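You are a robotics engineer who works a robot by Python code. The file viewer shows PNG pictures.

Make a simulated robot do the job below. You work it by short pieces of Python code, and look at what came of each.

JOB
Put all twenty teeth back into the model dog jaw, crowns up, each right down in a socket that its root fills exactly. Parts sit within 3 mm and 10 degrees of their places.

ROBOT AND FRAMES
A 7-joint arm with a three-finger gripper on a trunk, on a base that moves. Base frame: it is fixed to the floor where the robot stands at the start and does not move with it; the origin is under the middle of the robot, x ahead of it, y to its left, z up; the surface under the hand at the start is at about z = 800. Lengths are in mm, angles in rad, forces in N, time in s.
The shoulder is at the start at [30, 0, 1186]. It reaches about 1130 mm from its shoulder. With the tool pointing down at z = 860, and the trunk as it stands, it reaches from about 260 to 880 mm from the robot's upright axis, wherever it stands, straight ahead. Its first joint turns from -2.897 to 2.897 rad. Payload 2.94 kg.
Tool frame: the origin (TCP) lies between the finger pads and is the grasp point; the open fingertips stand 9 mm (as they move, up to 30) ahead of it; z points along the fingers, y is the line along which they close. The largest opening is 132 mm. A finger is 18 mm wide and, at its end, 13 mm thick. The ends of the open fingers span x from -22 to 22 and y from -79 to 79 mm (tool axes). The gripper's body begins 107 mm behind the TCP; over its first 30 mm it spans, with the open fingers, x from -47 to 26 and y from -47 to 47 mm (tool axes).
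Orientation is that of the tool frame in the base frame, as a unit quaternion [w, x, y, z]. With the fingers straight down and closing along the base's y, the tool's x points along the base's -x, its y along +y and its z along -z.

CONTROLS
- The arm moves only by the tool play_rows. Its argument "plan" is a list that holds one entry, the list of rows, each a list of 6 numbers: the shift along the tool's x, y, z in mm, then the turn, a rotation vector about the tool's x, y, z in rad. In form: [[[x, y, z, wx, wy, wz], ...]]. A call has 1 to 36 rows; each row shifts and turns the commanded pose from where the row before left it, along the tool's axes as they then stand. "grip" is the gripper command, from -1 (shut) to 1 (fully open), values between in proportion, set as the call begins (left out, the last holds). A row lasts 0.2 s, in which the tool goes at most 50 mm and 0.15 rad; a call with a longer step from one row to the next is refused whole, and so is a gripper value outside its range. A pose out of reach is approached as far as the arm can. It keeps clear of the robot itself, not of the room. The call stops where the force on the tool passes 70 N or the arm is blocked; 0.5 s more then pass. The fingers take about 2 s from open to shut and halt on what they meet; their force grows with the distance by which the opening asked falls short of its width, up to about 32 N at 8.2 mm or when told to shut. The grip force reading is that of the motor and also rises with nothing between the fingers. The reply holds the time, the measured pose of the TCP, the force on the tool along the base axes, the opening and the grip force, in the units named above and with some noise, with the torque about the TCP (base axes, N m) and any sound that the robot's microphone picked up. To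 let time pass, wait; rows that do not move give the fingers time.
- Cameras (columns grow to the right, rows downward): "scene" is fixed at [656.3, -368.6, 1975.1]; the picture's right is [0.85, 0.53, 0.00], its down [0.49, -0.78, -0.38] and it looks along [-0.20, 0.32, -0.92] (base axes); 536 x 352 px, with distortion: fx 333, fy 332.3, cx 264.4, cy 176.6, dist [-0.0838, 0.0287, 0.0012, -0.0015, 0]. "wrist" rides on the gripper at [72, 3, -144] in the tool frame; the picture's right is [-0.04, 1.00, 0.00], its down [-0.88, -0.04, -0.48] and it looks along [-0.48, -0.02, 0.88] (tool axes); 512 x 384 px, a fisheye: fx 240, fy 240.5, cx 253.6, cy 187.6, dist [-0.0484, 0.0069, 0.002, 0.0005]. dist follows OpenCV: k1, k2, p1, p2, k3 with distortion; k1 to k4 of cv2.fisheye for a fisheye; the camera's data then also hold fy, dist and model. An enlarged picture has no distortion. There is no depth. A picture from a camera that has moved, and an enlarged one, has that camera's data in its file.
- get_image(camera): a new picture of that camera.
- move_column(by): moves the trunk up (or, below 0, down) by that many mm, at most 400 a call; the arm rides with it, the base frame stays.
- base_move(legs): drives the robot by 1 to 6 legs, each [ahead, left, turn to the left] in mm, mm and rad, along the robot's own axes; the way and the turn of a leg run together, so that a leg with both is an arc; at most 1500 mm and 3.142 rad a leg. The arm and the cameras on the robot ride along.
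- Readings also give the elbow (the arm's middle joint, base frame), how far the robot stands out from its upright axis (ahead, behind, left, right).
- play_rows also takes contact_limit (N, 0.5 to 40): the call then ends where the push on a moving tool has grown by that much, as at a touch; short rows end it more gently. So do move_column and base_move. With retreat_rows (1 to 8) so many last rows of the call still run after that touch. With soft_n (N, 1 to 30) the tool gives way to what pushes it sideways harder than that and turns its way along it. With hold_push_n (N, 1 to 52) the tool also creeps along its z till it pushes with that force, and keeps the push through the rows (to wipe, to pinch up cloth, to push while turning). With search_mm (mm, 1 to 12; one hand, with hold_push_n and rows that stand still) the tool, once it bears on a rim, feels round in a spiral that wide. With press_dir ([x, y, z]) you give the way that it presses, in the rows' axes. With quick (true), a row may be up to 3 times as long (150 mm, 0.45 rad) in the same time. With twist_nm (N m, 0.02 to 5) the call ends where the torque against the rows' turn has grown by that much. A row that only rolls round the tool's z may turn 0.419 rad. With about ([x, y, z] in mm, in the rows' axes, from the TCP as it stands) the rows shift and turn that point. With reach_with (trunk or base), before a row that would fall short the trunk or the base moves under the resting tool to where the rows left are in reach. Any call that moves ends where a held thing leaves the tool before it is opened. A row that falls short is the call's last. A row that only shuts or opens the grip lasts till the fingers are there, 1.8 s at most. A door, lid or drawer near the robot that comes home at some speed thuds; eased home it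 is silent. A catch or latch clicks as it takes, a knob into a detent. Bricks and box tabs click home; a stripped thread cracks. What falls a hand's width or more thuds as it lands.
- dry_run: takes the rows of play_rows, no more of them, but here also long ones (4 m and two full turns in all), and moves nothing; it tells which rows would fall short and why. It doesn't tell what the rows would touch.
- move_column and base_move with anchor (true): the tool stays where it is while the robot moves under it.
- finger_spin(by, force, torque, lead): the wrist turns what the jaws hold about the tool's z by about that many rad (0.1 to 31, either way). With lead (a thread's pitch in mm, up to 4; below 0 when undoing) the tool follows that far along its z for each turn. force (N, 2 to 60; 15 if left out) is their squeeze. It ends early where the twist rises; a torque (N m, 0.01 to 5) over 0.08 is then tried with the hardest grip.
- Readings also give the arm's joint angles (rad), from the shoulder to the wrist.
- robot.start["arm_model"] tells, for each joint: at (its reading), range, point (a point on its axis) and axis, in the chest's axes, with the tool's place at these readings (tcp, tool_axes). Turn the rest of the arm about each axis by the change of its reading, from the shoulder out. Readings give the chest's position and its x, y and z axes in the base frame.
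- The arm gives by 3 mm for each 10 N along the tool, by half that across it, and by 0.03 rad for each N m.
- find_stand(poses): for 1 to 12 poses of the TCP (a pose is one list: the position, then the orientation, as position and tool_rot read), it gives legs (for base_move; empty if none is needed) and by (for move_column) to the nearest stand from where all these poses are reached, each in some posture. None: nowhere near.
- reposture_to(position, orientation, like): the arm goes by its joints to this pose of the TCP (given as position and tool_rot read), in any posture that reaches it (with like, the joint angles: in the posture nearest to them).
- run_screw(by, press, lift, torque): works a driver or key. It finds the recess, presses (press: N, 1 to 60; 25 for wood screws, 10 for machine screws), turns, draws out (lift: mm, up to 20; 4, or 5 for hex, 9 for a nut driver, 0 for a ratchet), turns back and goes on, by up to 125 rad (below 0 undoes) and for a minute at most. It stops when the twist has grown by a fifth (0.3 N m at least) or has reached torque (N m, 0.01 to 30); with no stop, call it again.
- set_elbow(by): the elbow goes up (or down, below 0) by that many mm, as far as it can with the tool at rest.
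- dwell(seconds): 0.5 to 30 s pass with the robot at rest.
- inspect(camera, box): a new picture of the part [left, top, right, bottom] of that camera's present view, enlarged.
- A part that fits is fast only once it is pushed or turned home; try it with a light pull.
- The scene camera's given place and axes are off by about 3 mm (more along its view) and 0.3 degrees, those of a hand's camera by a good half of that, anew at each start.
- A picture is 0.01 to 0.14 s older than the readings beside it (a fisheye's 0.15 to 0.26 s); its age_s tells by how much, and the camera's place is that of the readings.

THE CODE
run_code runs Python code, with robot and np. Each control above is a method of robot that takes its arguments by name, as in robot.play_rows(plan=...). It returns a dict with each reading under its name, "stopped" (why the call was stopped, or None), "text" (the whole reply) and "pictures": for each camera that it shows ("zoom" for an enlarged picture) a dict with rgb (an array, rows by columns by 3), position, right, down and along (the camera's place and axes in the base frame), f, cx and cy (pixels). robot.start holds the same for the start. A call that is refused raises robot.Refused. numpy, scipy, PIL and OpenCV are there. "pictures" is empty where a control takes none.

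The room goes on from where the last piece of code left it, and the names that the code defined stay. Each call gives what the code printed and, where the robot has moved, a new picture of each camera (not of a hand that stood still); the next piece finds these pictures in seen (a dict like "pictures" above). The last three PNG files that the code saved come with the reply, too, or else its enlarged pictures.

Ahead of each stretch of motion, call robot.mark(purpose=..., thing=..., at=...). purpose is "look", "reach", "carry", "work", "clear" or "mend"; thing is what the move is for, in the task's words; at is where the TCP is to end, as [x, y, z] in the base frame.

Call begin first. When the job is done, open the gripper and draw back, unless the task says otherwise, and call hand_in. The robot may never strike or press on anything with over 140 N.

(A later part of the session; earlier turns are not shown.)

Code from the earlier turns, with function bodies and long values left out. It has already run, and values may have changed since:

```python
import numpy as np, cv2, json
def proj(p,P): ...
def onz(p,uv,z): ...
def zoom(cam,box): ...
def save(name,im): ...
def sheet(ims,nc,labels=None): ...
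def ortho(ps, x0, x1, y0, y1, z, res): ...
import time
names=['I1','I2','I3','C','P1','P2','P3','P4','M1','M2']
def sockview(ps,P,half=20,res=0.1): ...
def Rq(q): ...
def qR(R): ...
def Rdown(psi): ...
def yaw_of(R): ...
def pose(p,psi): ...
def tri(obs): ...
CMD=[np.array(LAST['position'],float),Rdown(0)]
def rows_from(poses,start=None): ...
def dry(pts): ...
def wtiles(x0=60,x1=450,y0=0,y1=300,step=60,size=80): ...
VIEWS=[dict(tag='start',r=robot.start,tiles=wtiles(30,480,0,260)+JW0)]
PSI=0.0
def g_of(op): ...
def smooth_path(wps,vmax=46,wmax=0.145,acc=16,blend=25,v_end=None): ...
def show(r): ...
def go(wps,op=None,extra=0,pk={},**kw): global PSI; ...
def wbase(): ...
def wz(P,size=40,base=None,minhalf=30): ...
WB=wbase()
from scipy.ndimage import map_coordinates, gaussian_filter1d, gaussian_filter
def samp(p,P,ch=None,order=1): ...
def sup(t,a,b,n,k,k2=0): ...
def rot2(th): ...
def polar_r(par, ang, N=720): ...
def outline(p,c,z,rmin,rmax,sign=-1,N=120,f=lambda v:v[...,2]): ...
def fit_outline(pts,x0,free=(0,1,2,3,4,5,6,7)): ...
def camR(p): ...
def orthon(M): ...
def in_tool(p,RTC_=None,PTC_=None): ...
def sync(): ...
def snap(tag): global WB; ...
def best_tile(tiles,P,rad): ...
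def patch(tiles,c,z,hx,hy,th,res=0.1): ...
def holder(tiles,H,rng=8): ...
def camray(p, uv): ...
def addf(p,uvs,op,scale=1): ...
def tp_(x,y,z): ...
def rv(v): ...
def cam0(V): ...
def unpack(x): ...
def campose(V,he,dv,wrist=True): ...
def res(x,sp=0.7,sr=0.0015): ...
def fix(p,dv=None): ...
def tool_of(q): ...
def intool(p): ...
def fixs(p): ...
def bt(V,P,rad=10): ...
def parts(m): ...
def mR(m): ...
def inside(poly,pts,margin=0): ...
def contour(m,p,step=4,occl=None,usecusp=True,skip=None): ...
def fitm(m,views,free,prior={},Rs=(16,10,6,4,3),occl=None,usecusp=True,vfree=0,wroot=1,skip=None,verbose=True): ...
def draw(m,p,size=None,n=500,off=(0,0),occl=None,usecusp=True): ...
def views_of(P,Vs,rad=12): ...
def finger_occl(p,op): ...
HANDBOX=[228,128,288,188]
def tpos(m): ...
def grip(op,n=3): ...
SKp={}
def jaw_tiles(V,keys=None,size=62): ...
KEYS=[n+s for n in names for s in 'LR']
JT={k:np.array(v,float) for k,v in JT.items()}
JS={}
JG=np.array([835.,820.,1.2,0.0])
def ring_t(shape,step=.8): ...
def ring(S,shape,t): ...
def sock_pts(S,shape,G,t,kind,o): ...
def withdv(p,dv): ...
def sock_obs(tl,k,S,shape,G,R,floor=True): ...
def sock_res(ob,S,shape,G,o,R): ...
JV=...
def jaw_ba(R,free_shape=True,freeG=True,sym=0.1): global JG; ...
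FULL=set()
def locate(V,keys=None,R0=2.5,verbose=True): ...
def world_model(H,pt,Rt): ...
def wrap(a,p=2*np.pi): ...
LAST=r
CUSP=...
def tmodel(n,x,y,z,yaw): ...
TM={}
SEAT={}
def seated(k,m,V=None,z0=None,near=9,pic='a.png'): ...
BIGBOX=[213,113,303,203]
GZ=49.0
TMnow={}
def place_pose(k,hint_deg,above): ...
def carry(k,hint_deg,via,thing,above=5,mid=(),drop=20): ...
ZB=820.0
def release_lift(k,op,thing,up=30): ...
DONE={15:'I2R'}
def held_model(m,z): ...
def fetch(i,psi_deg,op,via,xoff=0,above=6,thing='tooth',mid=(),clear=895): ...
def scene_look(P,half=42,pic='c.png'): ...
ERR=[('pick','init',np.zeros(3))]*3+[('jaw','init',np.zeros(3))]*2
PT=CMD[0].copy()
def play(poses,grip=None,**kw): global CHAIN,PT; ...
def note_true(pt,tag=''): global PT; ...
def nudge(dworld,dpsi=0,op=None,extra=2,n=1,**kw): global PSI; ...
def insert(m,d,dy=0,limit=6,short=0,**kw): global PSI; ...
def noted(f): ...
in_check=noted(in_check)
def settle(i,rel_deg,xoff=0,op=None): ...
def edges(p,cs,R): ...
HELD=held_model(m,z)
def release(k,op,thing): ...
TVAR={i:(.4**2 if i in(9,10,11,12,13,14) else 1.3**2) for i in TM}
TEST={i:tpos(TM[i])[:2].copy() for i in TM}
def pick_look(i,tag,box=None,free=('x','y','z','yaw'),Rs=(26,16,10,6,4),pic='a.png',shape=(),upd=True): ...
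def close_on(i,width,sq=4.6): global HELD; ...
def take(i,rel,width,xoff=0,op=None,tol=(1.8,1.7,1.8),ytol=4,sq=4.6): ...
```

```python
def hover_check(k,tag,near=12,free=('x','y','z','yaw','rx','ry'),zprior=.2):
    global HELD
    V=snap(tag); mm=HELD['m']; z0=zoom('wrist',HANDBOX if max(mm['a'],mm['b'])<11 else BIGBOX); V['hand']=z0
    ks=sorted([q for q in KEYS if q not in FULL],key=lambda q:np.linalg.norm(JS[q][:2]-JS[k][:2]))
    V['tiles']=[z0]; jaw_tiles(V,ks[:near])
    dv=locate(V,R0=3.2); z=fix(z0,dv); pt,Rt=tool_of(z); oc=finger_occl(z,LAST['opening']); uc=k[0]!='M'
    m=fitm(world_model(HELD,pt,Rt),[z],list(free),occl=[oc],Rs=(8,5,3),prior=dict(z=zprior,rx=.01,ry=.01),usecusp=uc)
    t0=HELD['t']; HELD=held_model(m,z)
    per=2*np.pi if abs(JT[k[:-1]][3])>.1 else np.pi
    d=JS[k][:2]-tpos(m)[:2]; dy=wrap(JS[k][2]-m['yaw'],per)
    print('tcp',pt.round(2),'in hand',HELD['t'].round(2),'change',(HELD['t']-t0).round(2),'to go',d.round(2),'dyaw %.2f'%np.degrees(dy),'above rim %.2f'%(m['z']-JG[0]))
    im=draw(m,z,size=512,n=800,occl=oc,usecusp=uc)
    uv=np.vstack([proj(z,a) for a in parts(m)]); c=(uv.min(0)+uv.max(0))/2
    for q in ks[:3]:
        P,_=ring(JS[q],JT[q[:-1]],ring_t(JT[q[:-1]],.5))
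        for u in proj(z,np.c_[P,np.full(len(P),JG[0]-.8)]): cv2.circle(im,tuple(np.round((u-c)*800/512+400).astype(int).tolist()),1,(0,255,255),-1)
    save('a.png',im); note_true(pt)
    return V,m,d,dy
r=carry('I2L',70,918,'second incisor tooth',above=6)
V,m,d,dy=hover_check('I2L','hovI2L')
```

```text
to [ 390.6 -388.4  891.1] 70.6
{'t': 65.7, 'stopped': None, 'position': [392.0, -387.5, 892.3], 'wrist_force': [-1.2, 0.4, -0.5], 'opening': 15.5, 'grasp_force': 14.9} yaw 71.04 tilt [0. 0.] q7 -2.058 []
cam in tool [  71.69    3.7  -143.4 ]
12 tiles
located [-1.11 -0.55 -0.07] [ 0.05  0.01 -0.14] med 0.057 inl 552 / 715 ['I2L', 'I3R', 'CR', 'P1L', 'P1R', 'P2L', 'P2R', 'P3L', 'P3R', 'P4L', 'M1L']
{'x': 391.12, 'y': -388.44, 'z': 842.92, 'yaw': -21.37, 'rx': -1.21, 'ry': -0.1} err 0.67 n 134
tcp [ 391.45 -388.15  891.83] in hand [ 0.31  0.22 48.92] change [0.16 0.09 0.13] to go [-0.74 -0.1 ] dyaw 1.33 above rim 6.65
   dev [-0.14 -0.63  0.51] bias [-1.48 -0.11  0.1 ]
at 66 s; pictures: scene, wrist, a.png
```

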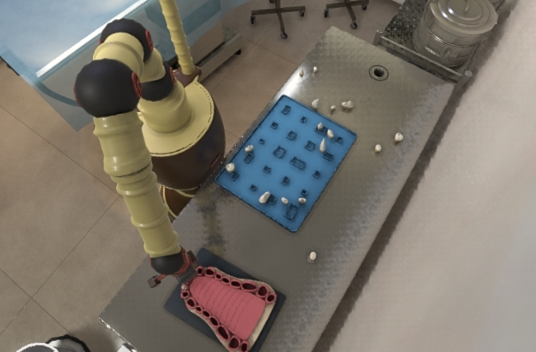

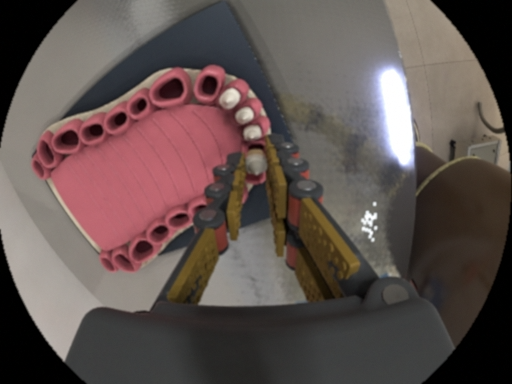

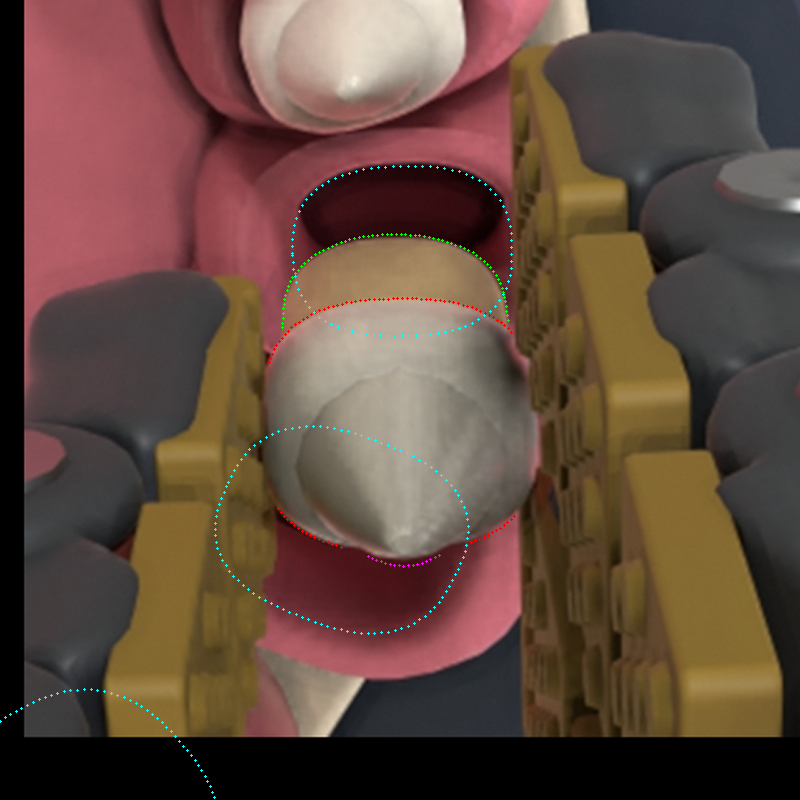

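```python
def put(k,m,d,dy,op,thing,short=0,limit=6):
    r=insert(m,d,dy,short=short,limit=limit)
    mi=in_check(k,'in'+k)
    if mi['z']<ZB+short+2.5 and np.linalg.norm(tpos(mi)[:2]-JS[k][:2])<1.2: return release(k,op,thing)
    print('NOT RELEASED')
ms=put('I2L',m,d,dy*.7,35,'second incisor tooth')
```

```text
{'t': 68.0, 'stopped': None, 'position': [391.6, -387.9, 870.7], 'wrist_force': [-1.6, -4.8, 0.7], 'opening': 15.5, 'grasp_force': 14.6} yaw 71.61 tilt [-0.12 -0.23] q7 -2.059 []
aim z 868.9 mean force [-1.69, -4.92, 0.8]
cam in tool [  72.86    2.43 -143.78]
12 tiles
located [-1.69  1.58 -0.8 ] [ 0.01  0.08 -0.01] med 0.060 inl 752 / 918 ['I3L', 'I3R', 'P1L', 'CR', 'P2L', 'P1R', 'P2R', 'P3L', 'P3R', 'P4L', 'P4R', 'M1L', 'M1R', 'M2R']
{'x': 390.69, 'y': -387.83, 'z': 820.54} err 0.41 n 135
tcp [ 391.04 -387.59  869.99] bottom z 820.54 off [0.32 0.71] slip [-0.19 -0.07  0.53]
   dev [0.21 0.3  1.04] bias [-1.43 -0.03  0.37]
{'t': 70.2, 'stopped': None, 'position': [392.2, -388.2, 871.0], 'wrist_force': [-0.5, -0.3, 0.0], 'opening': 34.5, 'grasp_force': 0.1} yaw 71.61 tilt [-0.44 -0.18] q7 -2.058 []
cam in tool [  73.61    2.28 -141.9 ]
12 tiles
located [-1.5   2.7   1.14] [ 0.    0.04 -0.04] med 0.057 inl 795 / 937 ['I3L', 'CL', 'I3R', 'CR', 'P2L', 'P1R', 'P2R', 'P3L', 'P3R', 'P4L', 'P4R', 'M1L', 'M1R', 'M2R']
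{'x': 390.33, 'y': -388.53, 'z': 821.09, 'yaw': -20.01} err 0.88 n 184
{'x': 390.37, 'y': -388.54, 'z': 825.32, 'yaw': -20.04} err 0.71 n 189
   dev [0.83 0.22 1.12] bias [-1.24  0.02  0.62]
at 70 s; pictures: scene, wrist, a.png
```

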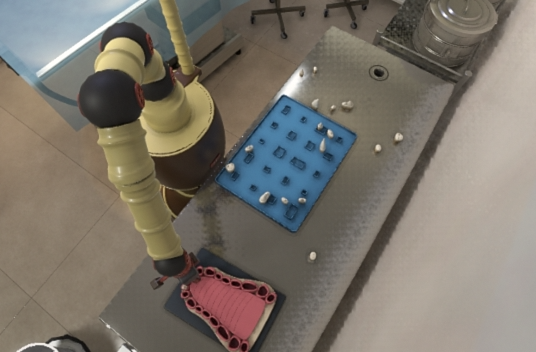

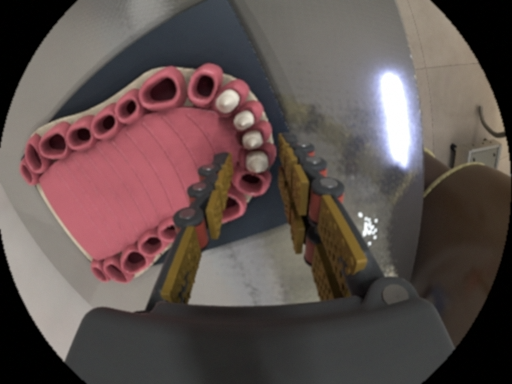

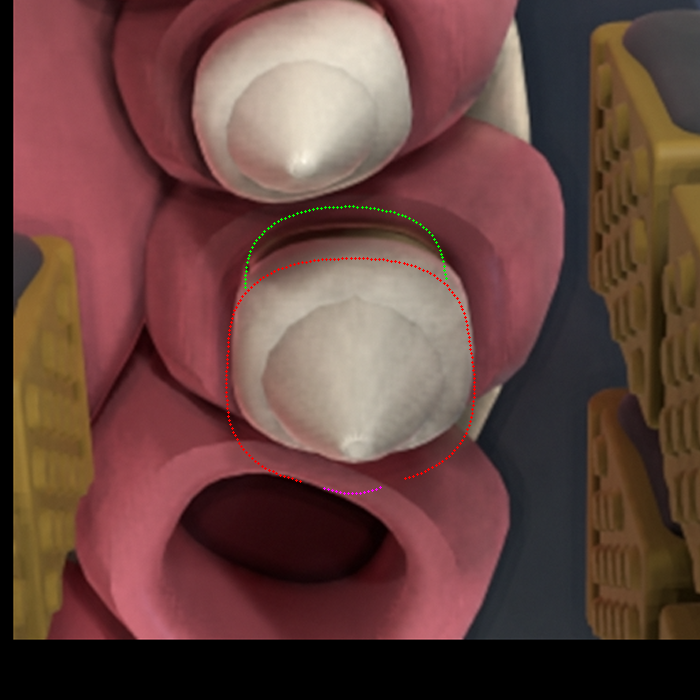

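```python
SEAT['I2L']['z']=821
byTag={V['tag']:V for V in VIEWS}
for tag,full in(('hovI2R',()),('relI1R',('I2R','I1L','I1R')),('relI2L',('I2R','I1L','I1R','I2L'))):
    V=byTag[tag]; JV.append(dict(tag=tag,tl=[fix(t) for t in V['tiles']],dv=V['dv'].copy(),sp=1.0,sr=.0005,full=full))
JS0={k:v.copy() for k,v in JS.items()}
t=time.time(); obs=jaw_ba(.6); print(time.time()-t)
for n in names: print(n,JT[n].round(3).tolist(),[np.r_[(JS[n+s]-JS0[n+s])[:2],np.degrees(JS[n+s]-JS0[n+s])[2]].round(2).tolist() for s in'LR'])
print([np.degrees(V['dv'][3:]).round(3).tolist() for V in JV])
```

```text
R 0.6 G [8.3577e+02 8.2038e+02 1.3400e+00 9.0000e-02] axis -409.21 2.81 [('start', [-0.01, 0.07, 0.24], 0.036), ('scene', [0.43, -0.19, -2.34], 0.037), ('V7', [1.2, -1.69, -0.74], 0.035), ('hovI2R', [-0.12, 0.45, -0.69], 0.034), ('relI1R', [-1.34, 0.41, -0.27], 0.025), ('relI2L', [-1.14, 1.9, 0.88], 0.039)]
41.28042531013489
I1 [6.29, 4.884, 2.539, -0.003, 0.013] [[0.39, -0.79, -0.11], [0.4, -0.8, 0.19]]
I2 [7.529, 6.102, 2.545, -0.002, 0.0] [[0.36, -0.74, 0.63], [0.41, -0.83, -0.54]]
I3 [8.944, 7.506, 2.54, -0.003, -0.002] [[0.38, -0.72, -0.32], [0.46, -0.87, 0.39]]
C [14.32, 8.823, 2.536, -0.258, 0.005] [[0.41, -0.68, -0.11], [0.49, -0.8, 0.11]]
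P1 [9.077, 5.922, 2.531, 0.005, -0.0] [[0.43, -0.67, 0.24], [0.55, -0.79, -0.16]]
P2 [12.799, 6.528, 2.523, 0.01, -0.002] [[0.46, -0.66, 0.21], [0.59, -0.76, -0.13]]
P3 [15.819, 7.731, 2.528, 0.008, -0.003] [[0.5, -0.59, 0.08], [0.62, -0.74, 0.01]]
P4 [23.449, 10.114, 2.488, -0.252, -0.0] [[0.51, -0.58, -0.06], [0.58, -0.75, 0.06]]
M1 [14.315, 14.935, 2.539, -0.247, 0.004] [[0.6, -0.4, 0.95], [0.73, -0.79, -0.87]]
M2 [9.191, 12.489, 2.631, 0.003, -0.003] [[0.72, -0.5, 0.54], [0.87, -0.66, -0.46]]
[[0.068, 0.006, 0.039], [0.074, 0.043, 0.025], [0.018, -0.021, 0.023], [0.009, 0.003, 0.003], [0.057, 0.038, -0.048], [-0.004, 0.03, -0.016]]
at 70 s; pictures: none, as the robot has not moved
```

```python
ZB=819.8
for k_ in KEYS: SKp[k_]=np.r_[JS[k_][:2],JG[0]]
for k_ in SEAT: SEAT[k_].update(x=JS[k_][0],y=JS[k_][1],z=820.3,yaw=JS[k_][2])
ERR[:]=[(a,b,e+(np.array([.4,-.75,-.45]) if a=='jaw' and b!='reset' else 0)) for a,b,e in ERR]
CMD[0]=CMD[0]+[.4,-.75,-.45]
def edge_score(m,z,oc,uc):
    cs=contour(m,z,occl=oc,usecusp=uc); i,j,w,pt,nn=cs[1]; F=np.sqrt(z['rgb'].astype(np.float32).min(2)+5)
    f=lambda q:map_coordinates(F,[q[:,1],q[:,0]],order=1)
    return np.mean(f(pt-3*nn)-f(pt+3*nn))
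def seat_fit(k,mm,z,op):
    oc=finger_occl(z,op); uc=k[0]!='M'; per=2*np.pi if abs(JT[k[:-1]][3])>.1 else np.pi
    m=dict(mm,x=JS[k][0],y=JS[k][1],rx=0,ry=0,yaw=mm['yaw']+wrap(JS[k][2]-mm['yaw'],per))
    zs=np.arange(817,834,.7); sc_=[edge_score(dict(m,z=zz),z,oc,uc) for zz in zs]; m['z']=zs[int(np.argmax(sc_))]
    m=fitm(m,[z],['x','y','z','yaw'],occl=[oc],Rs=(6,4,3),prior=dict(x=.02,y=.02,z=5,yaw=.005),wroot=0,usecusp=uc)
    return m,oc,uc
def release(k,op,thing):
    robot.mark(purpose='clear',thing=thing,at=(CMD[0]+[0,0,30]).tolist())
    FULL.add(k); DONE[HELD['i']]=k
    r=grip(op,2)
    V=snap('rel'+k); mm=HELD['m']; z0=zoom('wrist',HANDBOX if max(mm['a'],mm['b'])<11 else BIGBOX); V['hand']=z0; V['tiles']=[z0]
    ks=sorted([q for q in KEYS if q not in FULL],key=lambda q:np.linalg.norm(JS[q][:2]-JS[k][:2]))
    jaw_tiles(V,ks[:12])
    try: locate(V,ks,R0=3.2)
    except Exception as e: print('no locate',e); V['dv']=np.zeros(6)
    z=fix(z0,V['dv']); pt,Rt=tool_of(z)
    m,oc,uc=seat_fit(k,mm,z,r['opening'])
    SEAT[k]=m; note_true(pt)
    save('a.png',draw(m,z,size=512,n=700,occl=oc,usecusp=uc)); return m
r=fetch(5,129.5,35,925,thing='third incisor tooth')
m,pt,Rt=pick_look(5,'pre5',shape=('ht',))
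```

```text
{'t': 75.7, 'stopped': None, 'position': [468.5, 341.2, 857.5], 'wrist_force': [0.3, -0.6, 0.0], 'opening': 34.5, 'grasp_force': 0.1} yaw 129.59 tilt [ 0.05 -0.15] q7 -1.597 []
cam in tool [  72.57    2.6  -143.01]
{'x': 473.14, 'y': 340.6, 'z': 802.25, 'yaw': 32.13, 'ht': 45.34} err 0.70 n 213
   dev [-2.    0.71  0.65] bias [-2.39 -0.76  0.13]
tcp [469.24 341.66 857.21] tooth in tool [ 3.16 -2.34 54.96] rel yaw -97.56
at 76 s; pictures: scene, wrist, a.png
```

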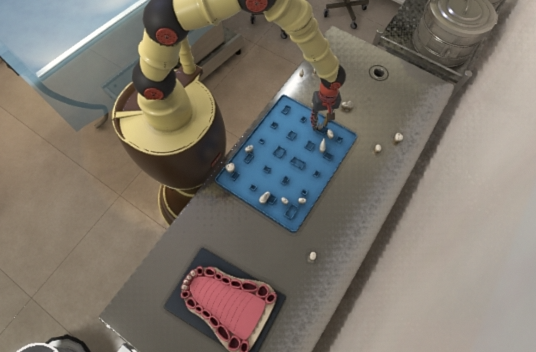

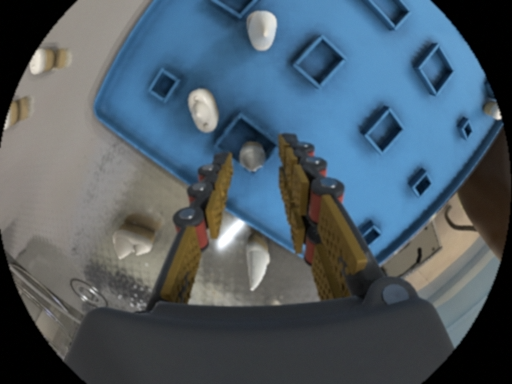

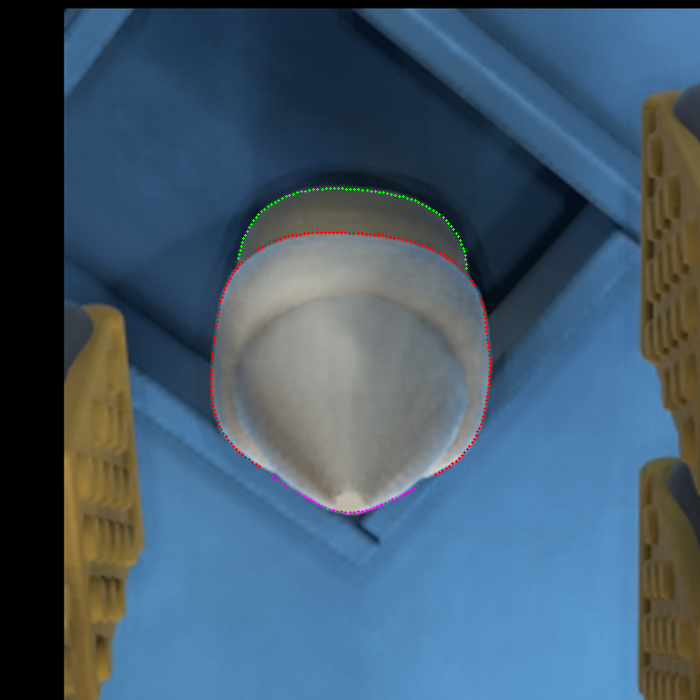

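```python
_note0=note_true; _lastyaw=[None]
def note_true(pt,tag=''):
    global PSI
    if _lastyaw[0]!=LAST['t']:
        _lastyaw[0]=LAST['t']; e=wrap(yaw_of(tool_of(fix(WB))[1])-PSI); PSI+=.3*e; CMD[1]=Rdown(PSI)
    _note0(pt,tag)
PSI+=np.radians(.22); CMD[1]=Rdown(PSI)
m=take(5,-90,18.4,op=29)
```

```text
settle [ 3.9  -0.97 -5.96] -7.56
{'t': 76.6, 'stopped': None, 'position': [473.7, 341.1, 850.5], 'wrist_force': [-0.4, -0.8, 0.6], 'opening': 29.0, 'grasp_force': 0.1} yaw 122.10 tilt [ 0.09 -0.31] q7 -1.47 []
cam in tool [  71.93    3.3  -144.71]
{'x': 474.49, 'y': 341.44, 'z': 802.52, 'yaw': 32.42} err 0.86 n 222
   dev [-1.02  0.45  0.13] bias [-2.6  -0.67  0.15]
tcp [472.83 340.92 851.11] tooth in tool [ 0.29 -1.14 48.58] rel yaw -89.73
{'t': 78.0, 'stopped': None, 'position': [472.3, 340.3, 851.9], 'wrist_force': [0.3, -0.4, -0.1], 'opening': 19.5, 'grasp_force': 15.5} yaw 122.10 tilt [-0.22 -0.4 ] q7 -1.47 []
cam in tool [  71.26    2.15 -143.61]
{'x': 473.32, 'y': 339.86, 'z': 802.51, 'yaw': 32.19, 'rx': -0.7, 'ry': -0.68} err 0.58 n 188
   dev [-0.86  0.41  0.41] bias [-2.75 -0.59  0.23]
in hand [ 0.95 -0.19 48.96] rel yaw -90.07 axis [-0.7  0.6]
at 78 s; pictures: scene, wrist, a.png, b.png
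```

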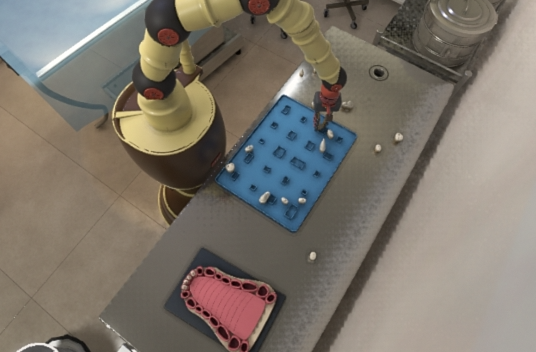

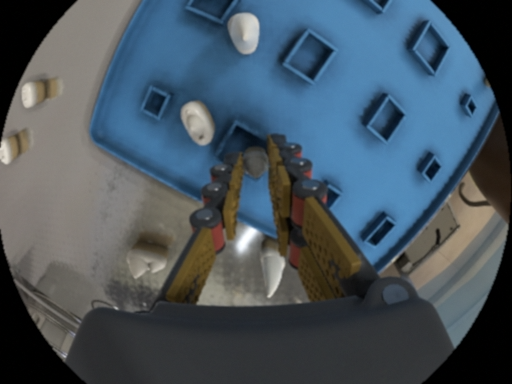

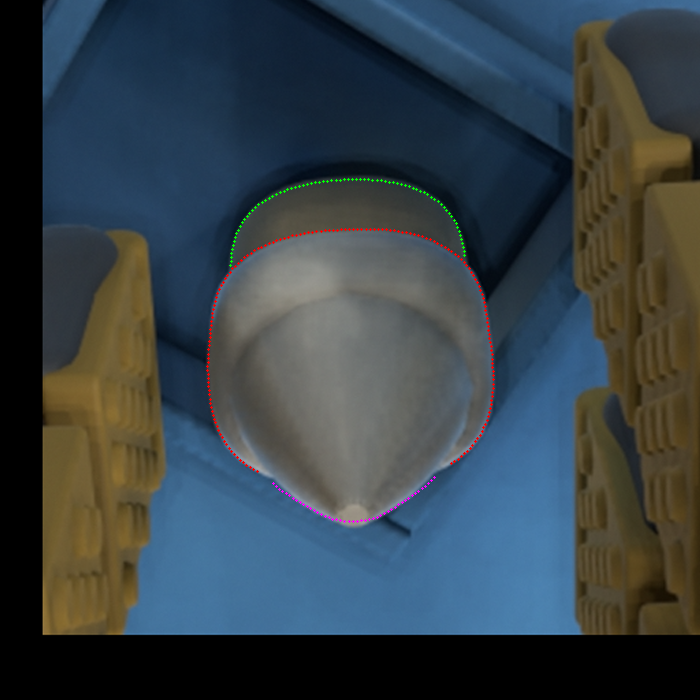

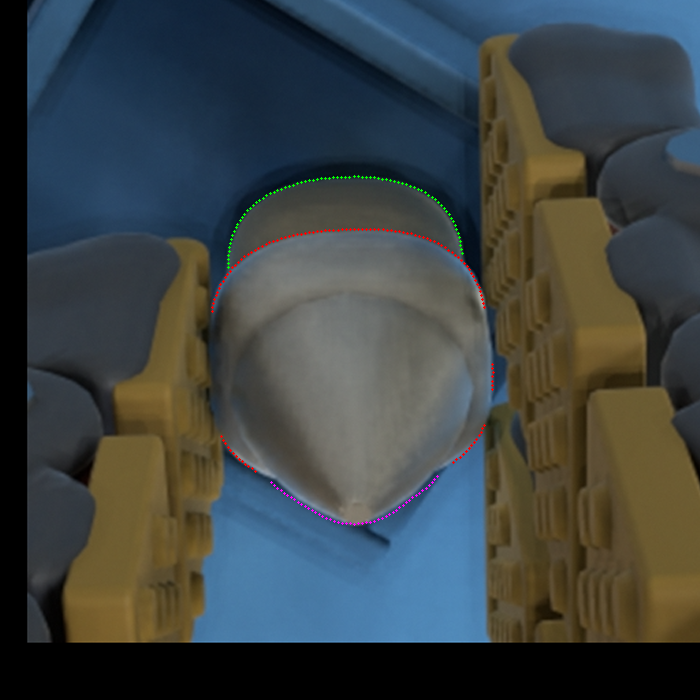

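```python
e=np.mean([x[2] for x in ERR[-2:]],0); ERR[:]=[('pick','reset',e),('jaw','reset',e)]; CMD[0]=PT.copy()
r=carry('I3L',45,930,'third incisor tooth',above=6)
V,m,d,dy=hover_check('I3L','hovI3L')
```

```text
to [ 403.  -370.5  890.7] 44.8
{'t': 83.4, 'stopped': None, 'position': [401.3, -368.8, 889.9], 'wrist_force': [-0.9, -0.5, -0.2], 'opening': 19.5, 'grasp_force': 15.6} yaw 44.92 tilt [-0.08 -0.41] q7 -1.559 []
cam in tool [  72.36    3.07 -144.48]
12 tiles
located [-0.44 -0.85 -0.88] [ 0.01  0.02 -0.05] med 0.052 inl 523 / 612 ['I3L', 'I3R', 'CL', 'CR', 'P1R', 'P2R', 'P3R', 'P4R', 'M1R', 'M2R']
{'x': 400.38, 'y': -371.65, 'z': 840.79, 'yaw': -44.95, 'rx': -1.86, 'ry': 0.56} err 0.61 n 189
tcp [ 401.14 -370.41  889.81] in hand [ 1.13 -0.27 49.03] change [ 0.18 -0.08  0.07] to go [2.07 0.35] dyaw -0.37 above rim 5.02
   dev [-1.    0.06 -0.4 ] bias [-4.46 -0.15  0.12]
at 83 s; pictures: scene, wrist, a.png
```

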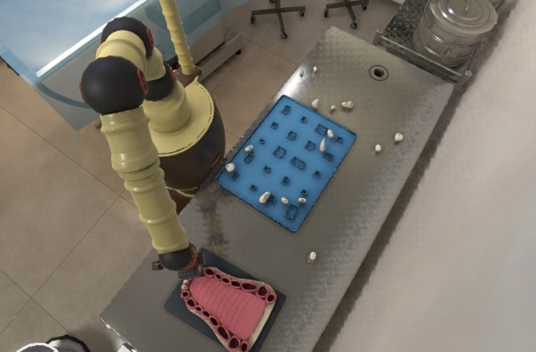

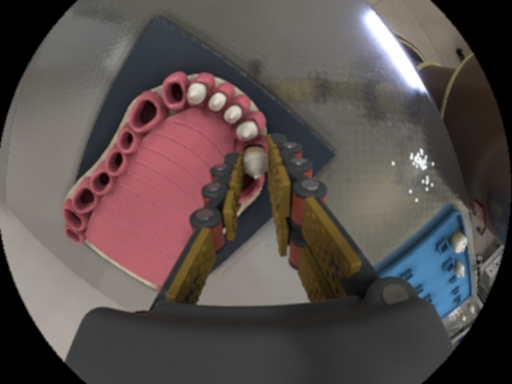

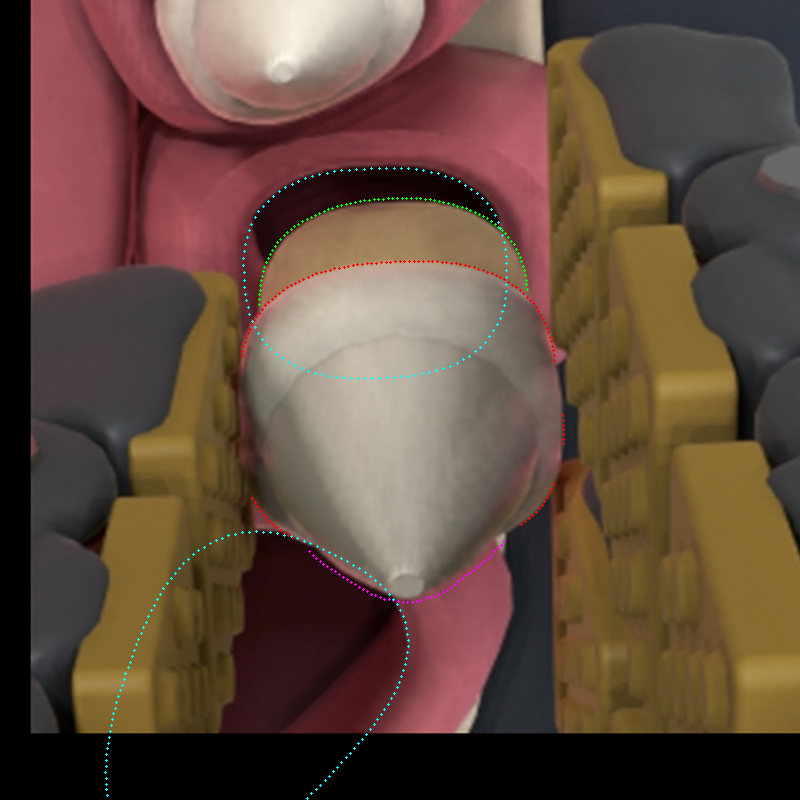

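```python
ms=put('I3L',m,d,dy*.7,36,'third incisor tooth')
```

```text
{'t': 85.8, 'stopped': None, 'position': [402.7, -370.1, 868.4], 'wrist_force': [-0.9, -3.0, 0.3], 'opening': 19.5, 'grasp_force': 15.5} yaw 44.20 tilt [-0.08 -0.4 ] q7 -1.543 []
aim z 868.8 mean force [-0.9, -2.5, 0.73]
cam in tool [  70.82    1.06 -143.59]
11 tiles
located [-1.62  1.06  1.29] [-0.01 -0.03  0.  ] med 0.056 inl 480 / 586 ['CL', 'I3R', 'CR', 'P1R', 'P2R', 'P3R', 'P4R', 'M1R', 'M2R']
{'x': 402.58, 'y': -371.05, 'z': 820.45} err 0.44 n 192
tcp [ 403.4  -369.85  869.51] bottom z 820.45 off [0.13 0.25] slip [-0.03 -0.02  0.05]
   dev [-0.17  0.16  0.34] bias [-4.54 -0.08  0.29]
{'t': 87.0, 'stopped': None, 'position': [402.6, -369.7, 869.4], 'wrist_force': [0.6, 0.0, 0.8], 'opening': 36.4, 'grasp_force': 0.1} yaw 44.31 tilt [0.21 0.09] q7 -1.562 []
cam in tool [  70.56    1.96 -143.47]
11 tiles
located [-1.55  1.36 -0.09] [ 0.04  0.03 -0.02] med 0.048 inl 622 / 733 ['CL', 'P1L', 'I3R', 'P2L', 'CR', 'P1R', 'P3L', 'P2R', 'P3R', 'P4L', 'P4R', 'M1L', 'M1R', 'M2R']
{'x': 402.42, 'y': -371.26, 'z': 822.19, 'yaw': -45.25} err 0.71 n 225
   dev [-0.19  0.72 -0.17] bias [-4.61  0.18  0.23]
at 87 s; pictures: scene, wrist, a.png
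```

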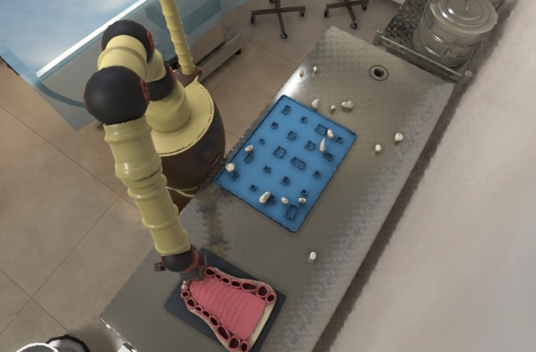

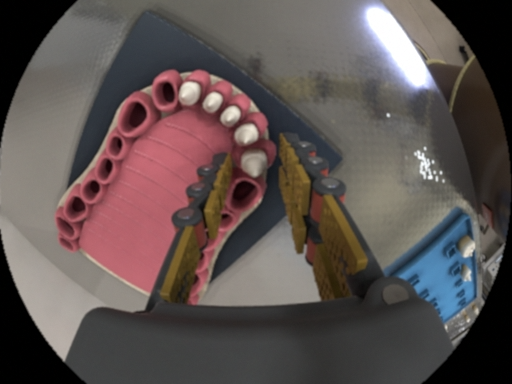

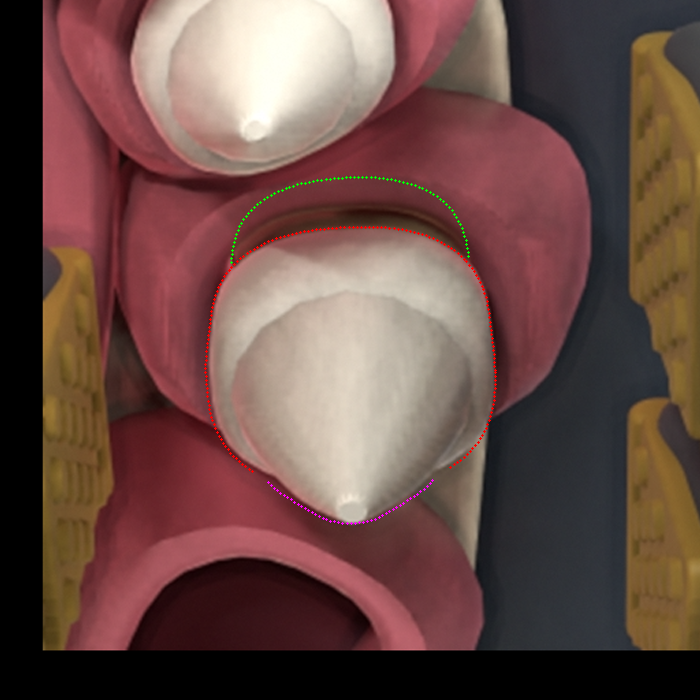

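```python
TM[0].update(ht=45.3,yaw=np.radians(72),x=276.0,y=542.5); TEST[0]=tpos(TM[0])[:2].copy(); CUSP['I3']['ht']=45.3
r=fetch(0,-39,36,915,thing='third incisor tooth',above=8,mid=[(385,20,915,.45)])
m,pt,Rt=pick_look(0,'pre0')
```

```text
{'t': 93.4, 'stopped': None, 'position': [276.8, 543.3, 853.8], 'wrist_force': [0.1, -0.1, -0.1], 'opening': 36.4, 'grasp_force': 0.0} yaw -39.01 tilt [ 0.03 -0.25] q7 1.831 []
cam in tool [  71.23    2.75 -142.94]
{'x': 274.02, 'y': 539.2, 'z': 798.3, 'yaw': 87.71} err 0.54 n 211
   dev [ 0.48  0.83 -1.28] bias [-3.95  0.52 -0.44]
tcp [277.22 543.35 853.43] tooth in tool [ 0.19 -4.4  55.13] rel yaw 126.58
at 93 s; pictures: scene, wrist, a.png
```

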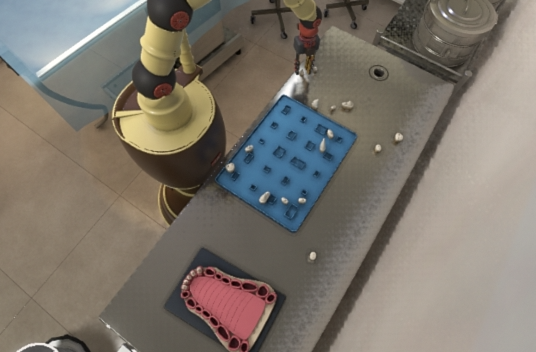

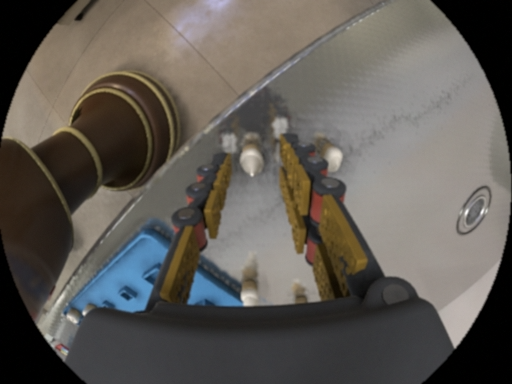

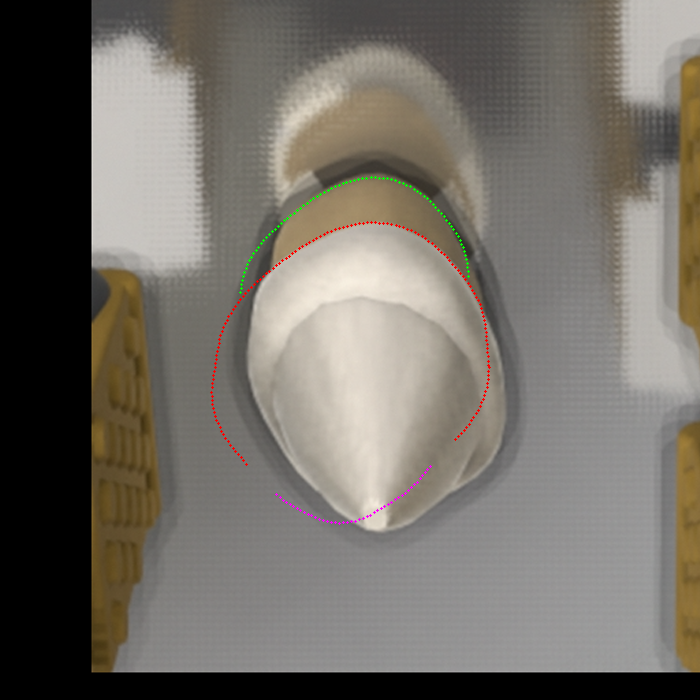

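```python
def rescan(i,step=20,per=180):
    m0,z=TMnow[i]; oc=finger_occl(z,LAST['opening']); uc=m0['type'][0]!='M'; res=[]
    for yw_ in range(0,per,step):
        m=fitm(dict(m0,yaw=np.radians(yw_)),[z],['x','y'],occl=[oc],Rs=(35,22),usecusp=uc,verbose=False)
        m=fitm(m,[z],['x','y','yaw'],occl=[oc],Rs=(14,8,4),usecusp=uc,verbose=False,prior=dict(yaw=.5))
        res.append((edge_score(m,z,oc,uc),m))
    res.sort(key=lambda a:-a[0]); print([(round(float(s),2),round(float(np.degrees(m['yaw'])))) for s,m in res])
    TM[i]=res[0][1]; TEST[i]=tpos(TM[i])[:2].copy(); TVAR[i]=1.3**2
    return pick_look(i,'re%d'%i)
m,pt,Rt=rescan(0)
```

```text
[(2.69, -13), (2.69, 167), (2.68, 167), (2.67, -13), (1.51, 62), (1.36, 88), (1.35, 87), (1.11, 131), (0.71, 20)]
cam in tool [  71.23    2.75 -142.94]
{'x': 275.53, 'y': 540.38, 'z': 798.3, 'yaw': -13.23} err 0.44 n 204
   dev [ 0.28  0.49 -1.28] bias [-4.07  0.33 -0.44]
tcp [276.91 542.82 853.43] tooth in tool [-0.26 -2.54 55.13] rel yaw 25.64
at 93 s; pictures: a.png
```

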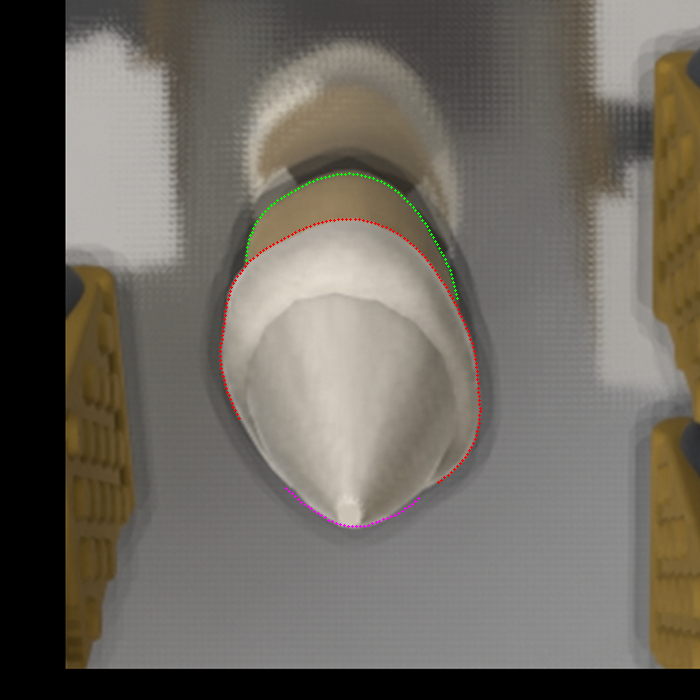

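```python
def settle(i,rel_deg,xoff=0,op=None):
    m,z=TMnow[i]; pt,Rt=tool_of(z); c=tpos(m)+mR(m)@np.array([xoff,0,0])
    dpsi=wrap(m['yaw']-np.radians(rel_deg)-yaw_of(Rt),np.pi); d=c+[0,0,GZ]-pt
    print('settle',d.round(2),np.degrees(dpsi).round(2))
    if abs(dpsi)>.3: return go([list(PT+d)+[PSI+dpsi]],op=op,extra=2,pk=dict(acc=22))
    return nudge(d,dpsi,n=max(1 if np.linalg.norm(d)<4 else 2,int(abs(dpsi)/.1)+1),op=op)
m=take(0,-62,18.8,op=32)
```

```text
settle [-1.29 -2.31 -6.13] 87.64
{'t': 96.4, 'stopped': None, 'position': [275.3, 540.6, 849.0], 'wrist_force': [-0.2, -0.3, 0.6], 'opening': 32.5, 'grasp_force': 0.1} yaw 48.41 tilt [-0.07 -0.41] q7 0.3 []
cam in tool [  71.29    1.81 -142.68]
{'x': 275.69, 'y': 541.27, 'z': 798.29, 'yaw': -14.3} err 0.73 n 221
   dev [ 0.52 -0.36  0.43] bias [-3.86  0.18 -0.26]
tcp [276.21 539.78 848.48] tooth in tool [-0.74  1.23 50.18] rel yaw -62.76
{'t': 97.6, 'stopped': None, 'position': [274.8, 540.1, 849.3], 'wrist_force': [0.2, -0.2, 0.2], 'opening': 18.8, 'grasp_force': 15.8} yaw 48.31 tilt [ 0.09 -0.21] q7 0.309 []
cam in tool [  72.2     1.8  -142.59]
{'x': 275.99, 'y': 540.58, 'z': 798.27, 'yaw': -14.51, 'rx': 0.08, 'ry': -0.17} err 0.53 n 180
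   dev [ 0.3  -0.37  0.45] bias [-3.77  0.07 -0.13]
in hand [-0.65  0.99 50.37] rel yaw -62.98 axis [ 0.2 -0.3]
at 98 s; pictures: scene, wrist, a.png, b.png
```

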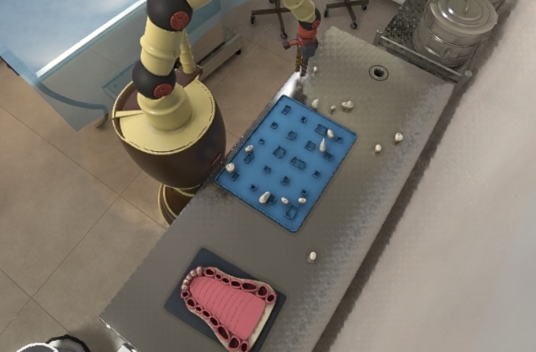

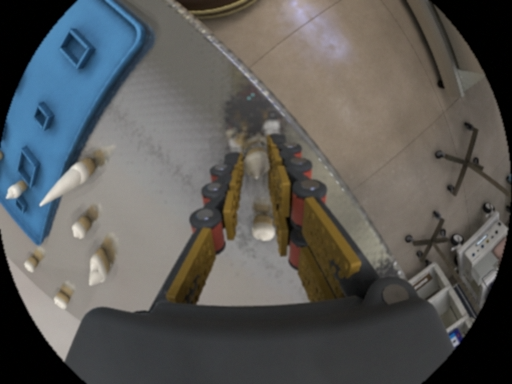

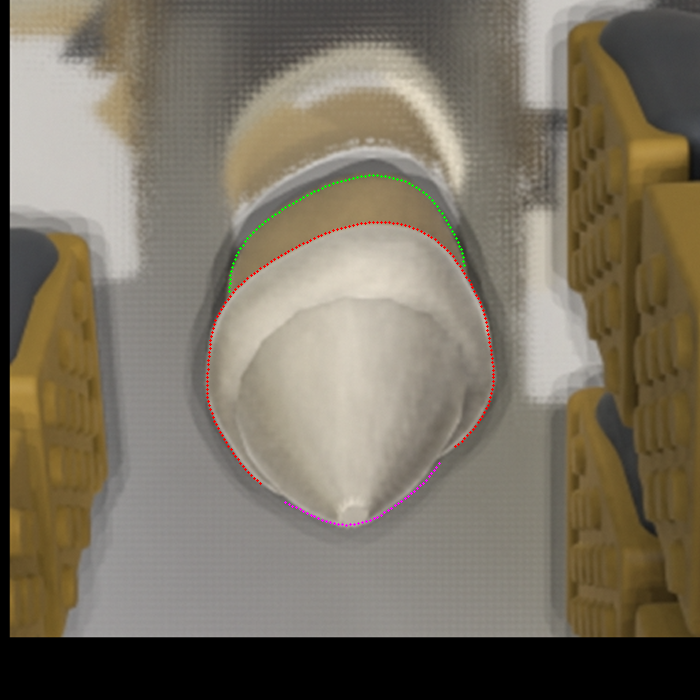

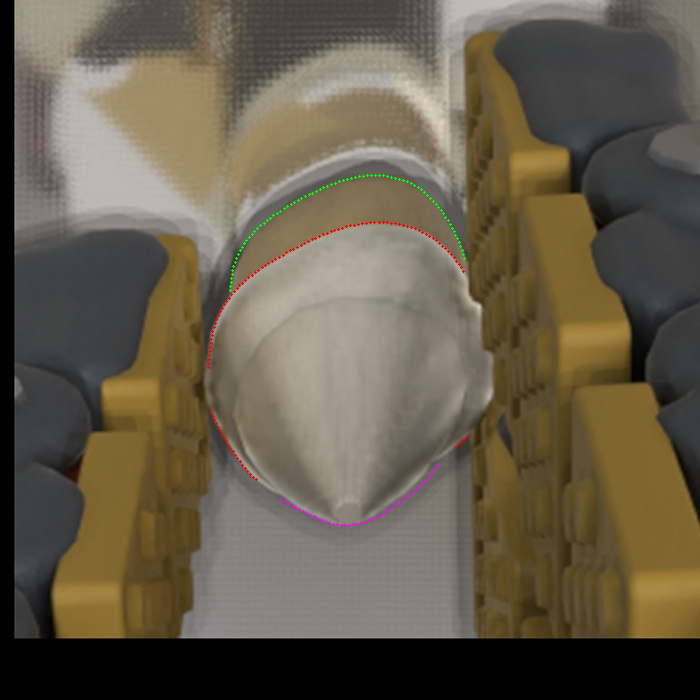

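```python
def refine(ids,pic='c.png',shape=False):
    ims=[]; pc,_=tool_of(fix(WB))
    for i in ids:
        m=TM[i]; z=fix(wz(tpos(m)+[0,0,m['ht']/2],max(m['ht'],2*m['a'])*1.5)); z=withdv(z,np.r_[PT-pc,0,0,0]); uc=m['type'][0]!='M'
        oc=finger_occl(z,LAST['opening'])
        m1=fitm(m,[z],['x','y'],occl=[oc],Rs=(25,14,8),usecusp=uc,verbose=False)
        m1=fitm(m1,[z],['x','y','yaw'],occl=[oc],Rs=(10,6,4,3),usecusp=uc,prior=dict(yaw=.5),verbose=False)
        print(i,m['type'],(tpos(m1)-tpos(m))[:2].round(2),'yaw %.1f -> %.1f'%(np.degrees(m['yaw']),np.degrees(m1['yaw'])),'err %.2f'%m1['_e'])
        CAND[i]=m1; ims.append(draw(m1,z,n=400,occl=oc,usecusp=uc))
    save(pic,sheet(ims,min(4,len(ims)),ids))
def accept(ids):
    for i in ids: TM[i]=CAND[i]; TEST[i]=tpos(TM[i])[:2].copy(); TVAR[i]=.9**2
CAND={}
refine([1,2,3,4])
r=carry('I3R',-66,928,'third incisor tooth',above=6,mid=[(395,20,928,.55)])
V,m,d,dy=hover_check('I3R','hovI3R')
```

```text
1 P1 [0.49 1.03] yaw 124.1 -> 125.6 err 0.70
2 C [ 1.79 -1.31] yaw -25.8 -> -26.1 err 0.31
3 P1 [ 3.25 -0.48] yaw 70.0 -> 69.3 err 0.62
4 P4 [ 4.38 -0.2 ] yaw 208.1 -> 207.9 err 0.60
to [ 405.5 -456.3  892.1] -66.1
{'t': 104.6, 'stopped': None, 'position': [404.6, -456.6, 893.9], 'wrist_force': [-0.5, -0.4, 0.0], 'opening': 18.8, 'grasp_force': 15.6} yaw -65.82 tilt [0. 0.] q7 0.265 []
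cam in tool [  73.84    4.98 -144.  ]
12 tiles
located [ 0.34 -2.78 -1.06] [ 0.02 -0.07  0.02] med 0.052 inl 808 / 912 ['I3R', 'CL', 'P1L', 'P2L', 'P2R', 'P3L', 'P3R', 'P4L', 'P4R', 'M1L', 'M1R', 'M2L', 'M2R']
{'x': 406.21, 'y': -456.75, 'z': 842.63, 'yaw': -129.21, 'rx': 1.14, 'ry': 0.13} err 0.82 n 183
tcp [ 405.09 -457.09  893.04] in hand [-0.21  1.05 50.42] change [0.43 0.06 0.05] to go [0.43 0.3 ] dyaw 0.16 above rim 6.86
   dev [ 0.29 -0.84  0.69] bias [-4.3  -0.07  0.3 ]
at 105 s; pictures: scene, wrist, c.png, a.png
```

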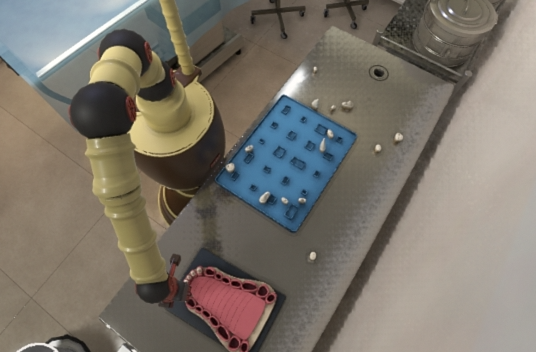

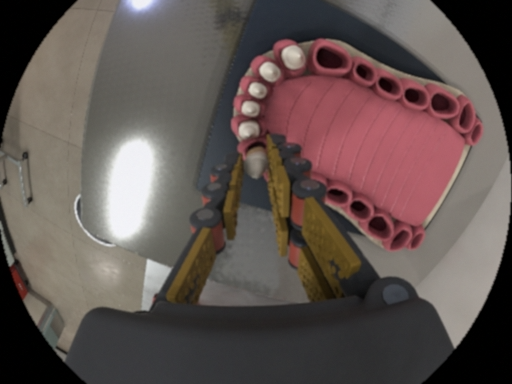

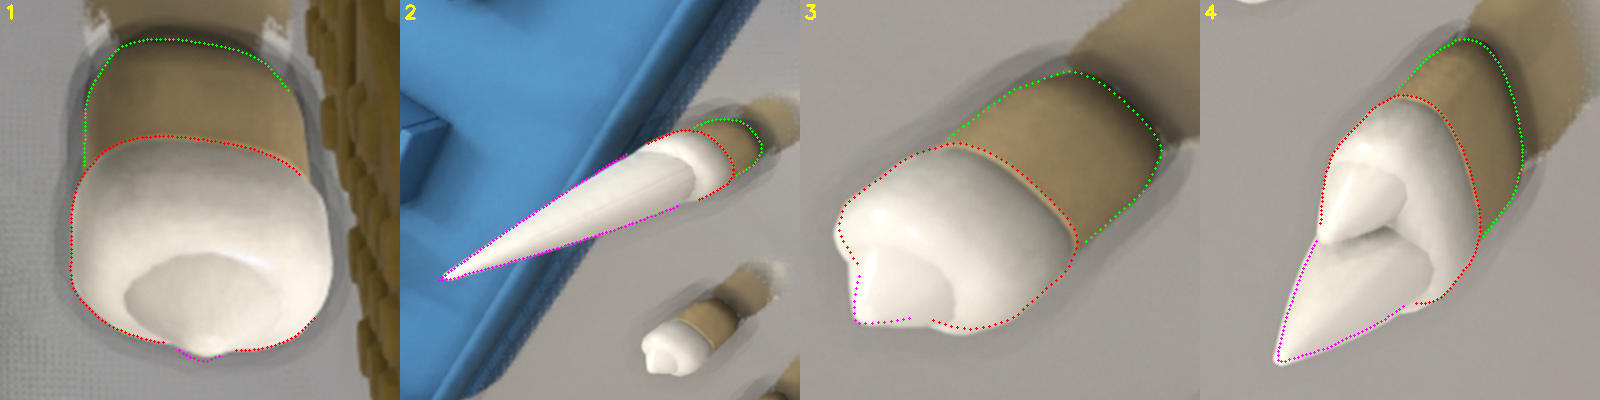

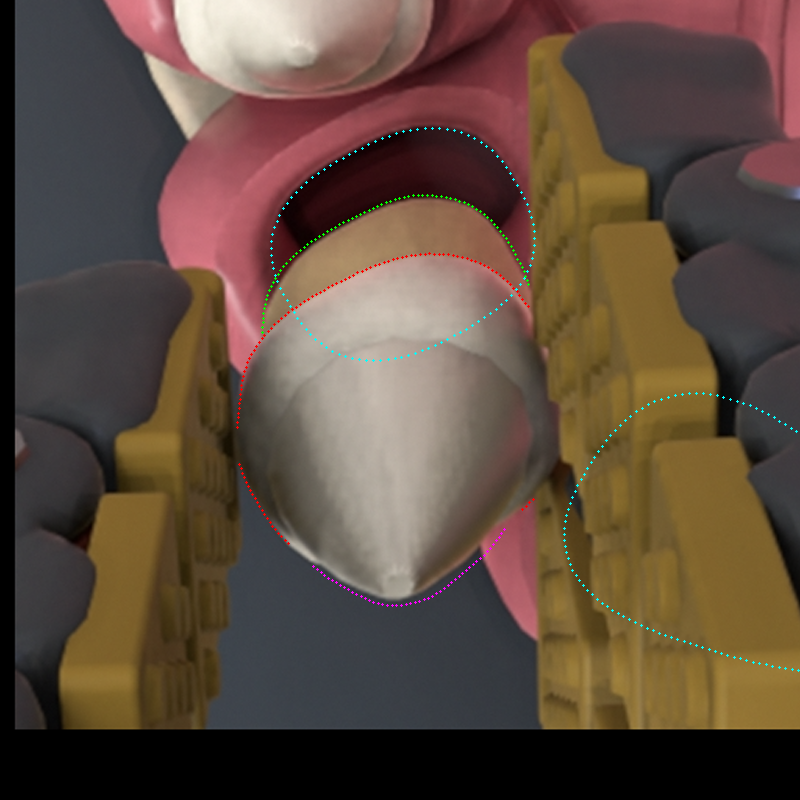

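```python
ms=put('I3R',m,d,dy*.7,30,'third incisor tooth')
```

```text
{'t': 106.9, 'stopped': None, 'position': [404.9, -458.0, 870.4], 'wrist_force': [-0.7, 0.2, -0.6], 'opening': 18.8, 'grasp_force': 14.6} yaw -65.82 tilt [-0.1   0.06] q7 0.264 []
aim z 870.2 mean force [0.08, -0.06, -0.46]
cam in tool [  71.33    5.57 -142.09]
11 tiles
located [-1.03  0.49  2.05] [-0.04 -0.07  0.04] med 0.032 inl 756 / 854 ['P2R', 'CL', 'P1L', 'P3R', 'P2L', 'P3L', 'P4R', 'P4L', 'M1R', 'M2R', 'M1L', 'M2L']
{'x': 406.65, 'y': -456.96, 'z': 820.31} err 0.41 n 184
tcp [ 405.62 -457.3   870.77] bottom z 820.31 off [ 0.01 -0.51] slip [-0.03 -0.02  0.04]
   dev [ 0.19 -0.72  0.7 ] bias [-4.25 -0.24  0.46]
{'t': 107.9, 'stopped': None, 'position': [404.7, -457.8, 870.5], 'wrist_force': [-0.1, 0.1, -0.3], 'opening': 29.8, 'grasp_force': 0.0} yaw -65.92 tilt [-0.03  0.16] q7 0.264 []
cam in tool [  71.27    5.69 -142.1 ]
11 tiles
located [-1.33  0.45  2.33] [-0.04 -0.09  0.03] med 0.042 inl 716 / 846 ['CR', 'P2R', 'CL', 'P1L', 'P3R', 'P2L', 'P3L', 'P4R', 'P4L', 'M1R', 'M2R', 'M1L', 'M2L']
{'x': 406.63, 'y': -456.47, 'z': 821.57, 'yaw': -128.85} err 0.40 n 222
   dev [-0.3 -0.5  0.9] bias [-4.31 -0.34  0.64]
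at 108 s; pictures: scene, wrist, a.png
```

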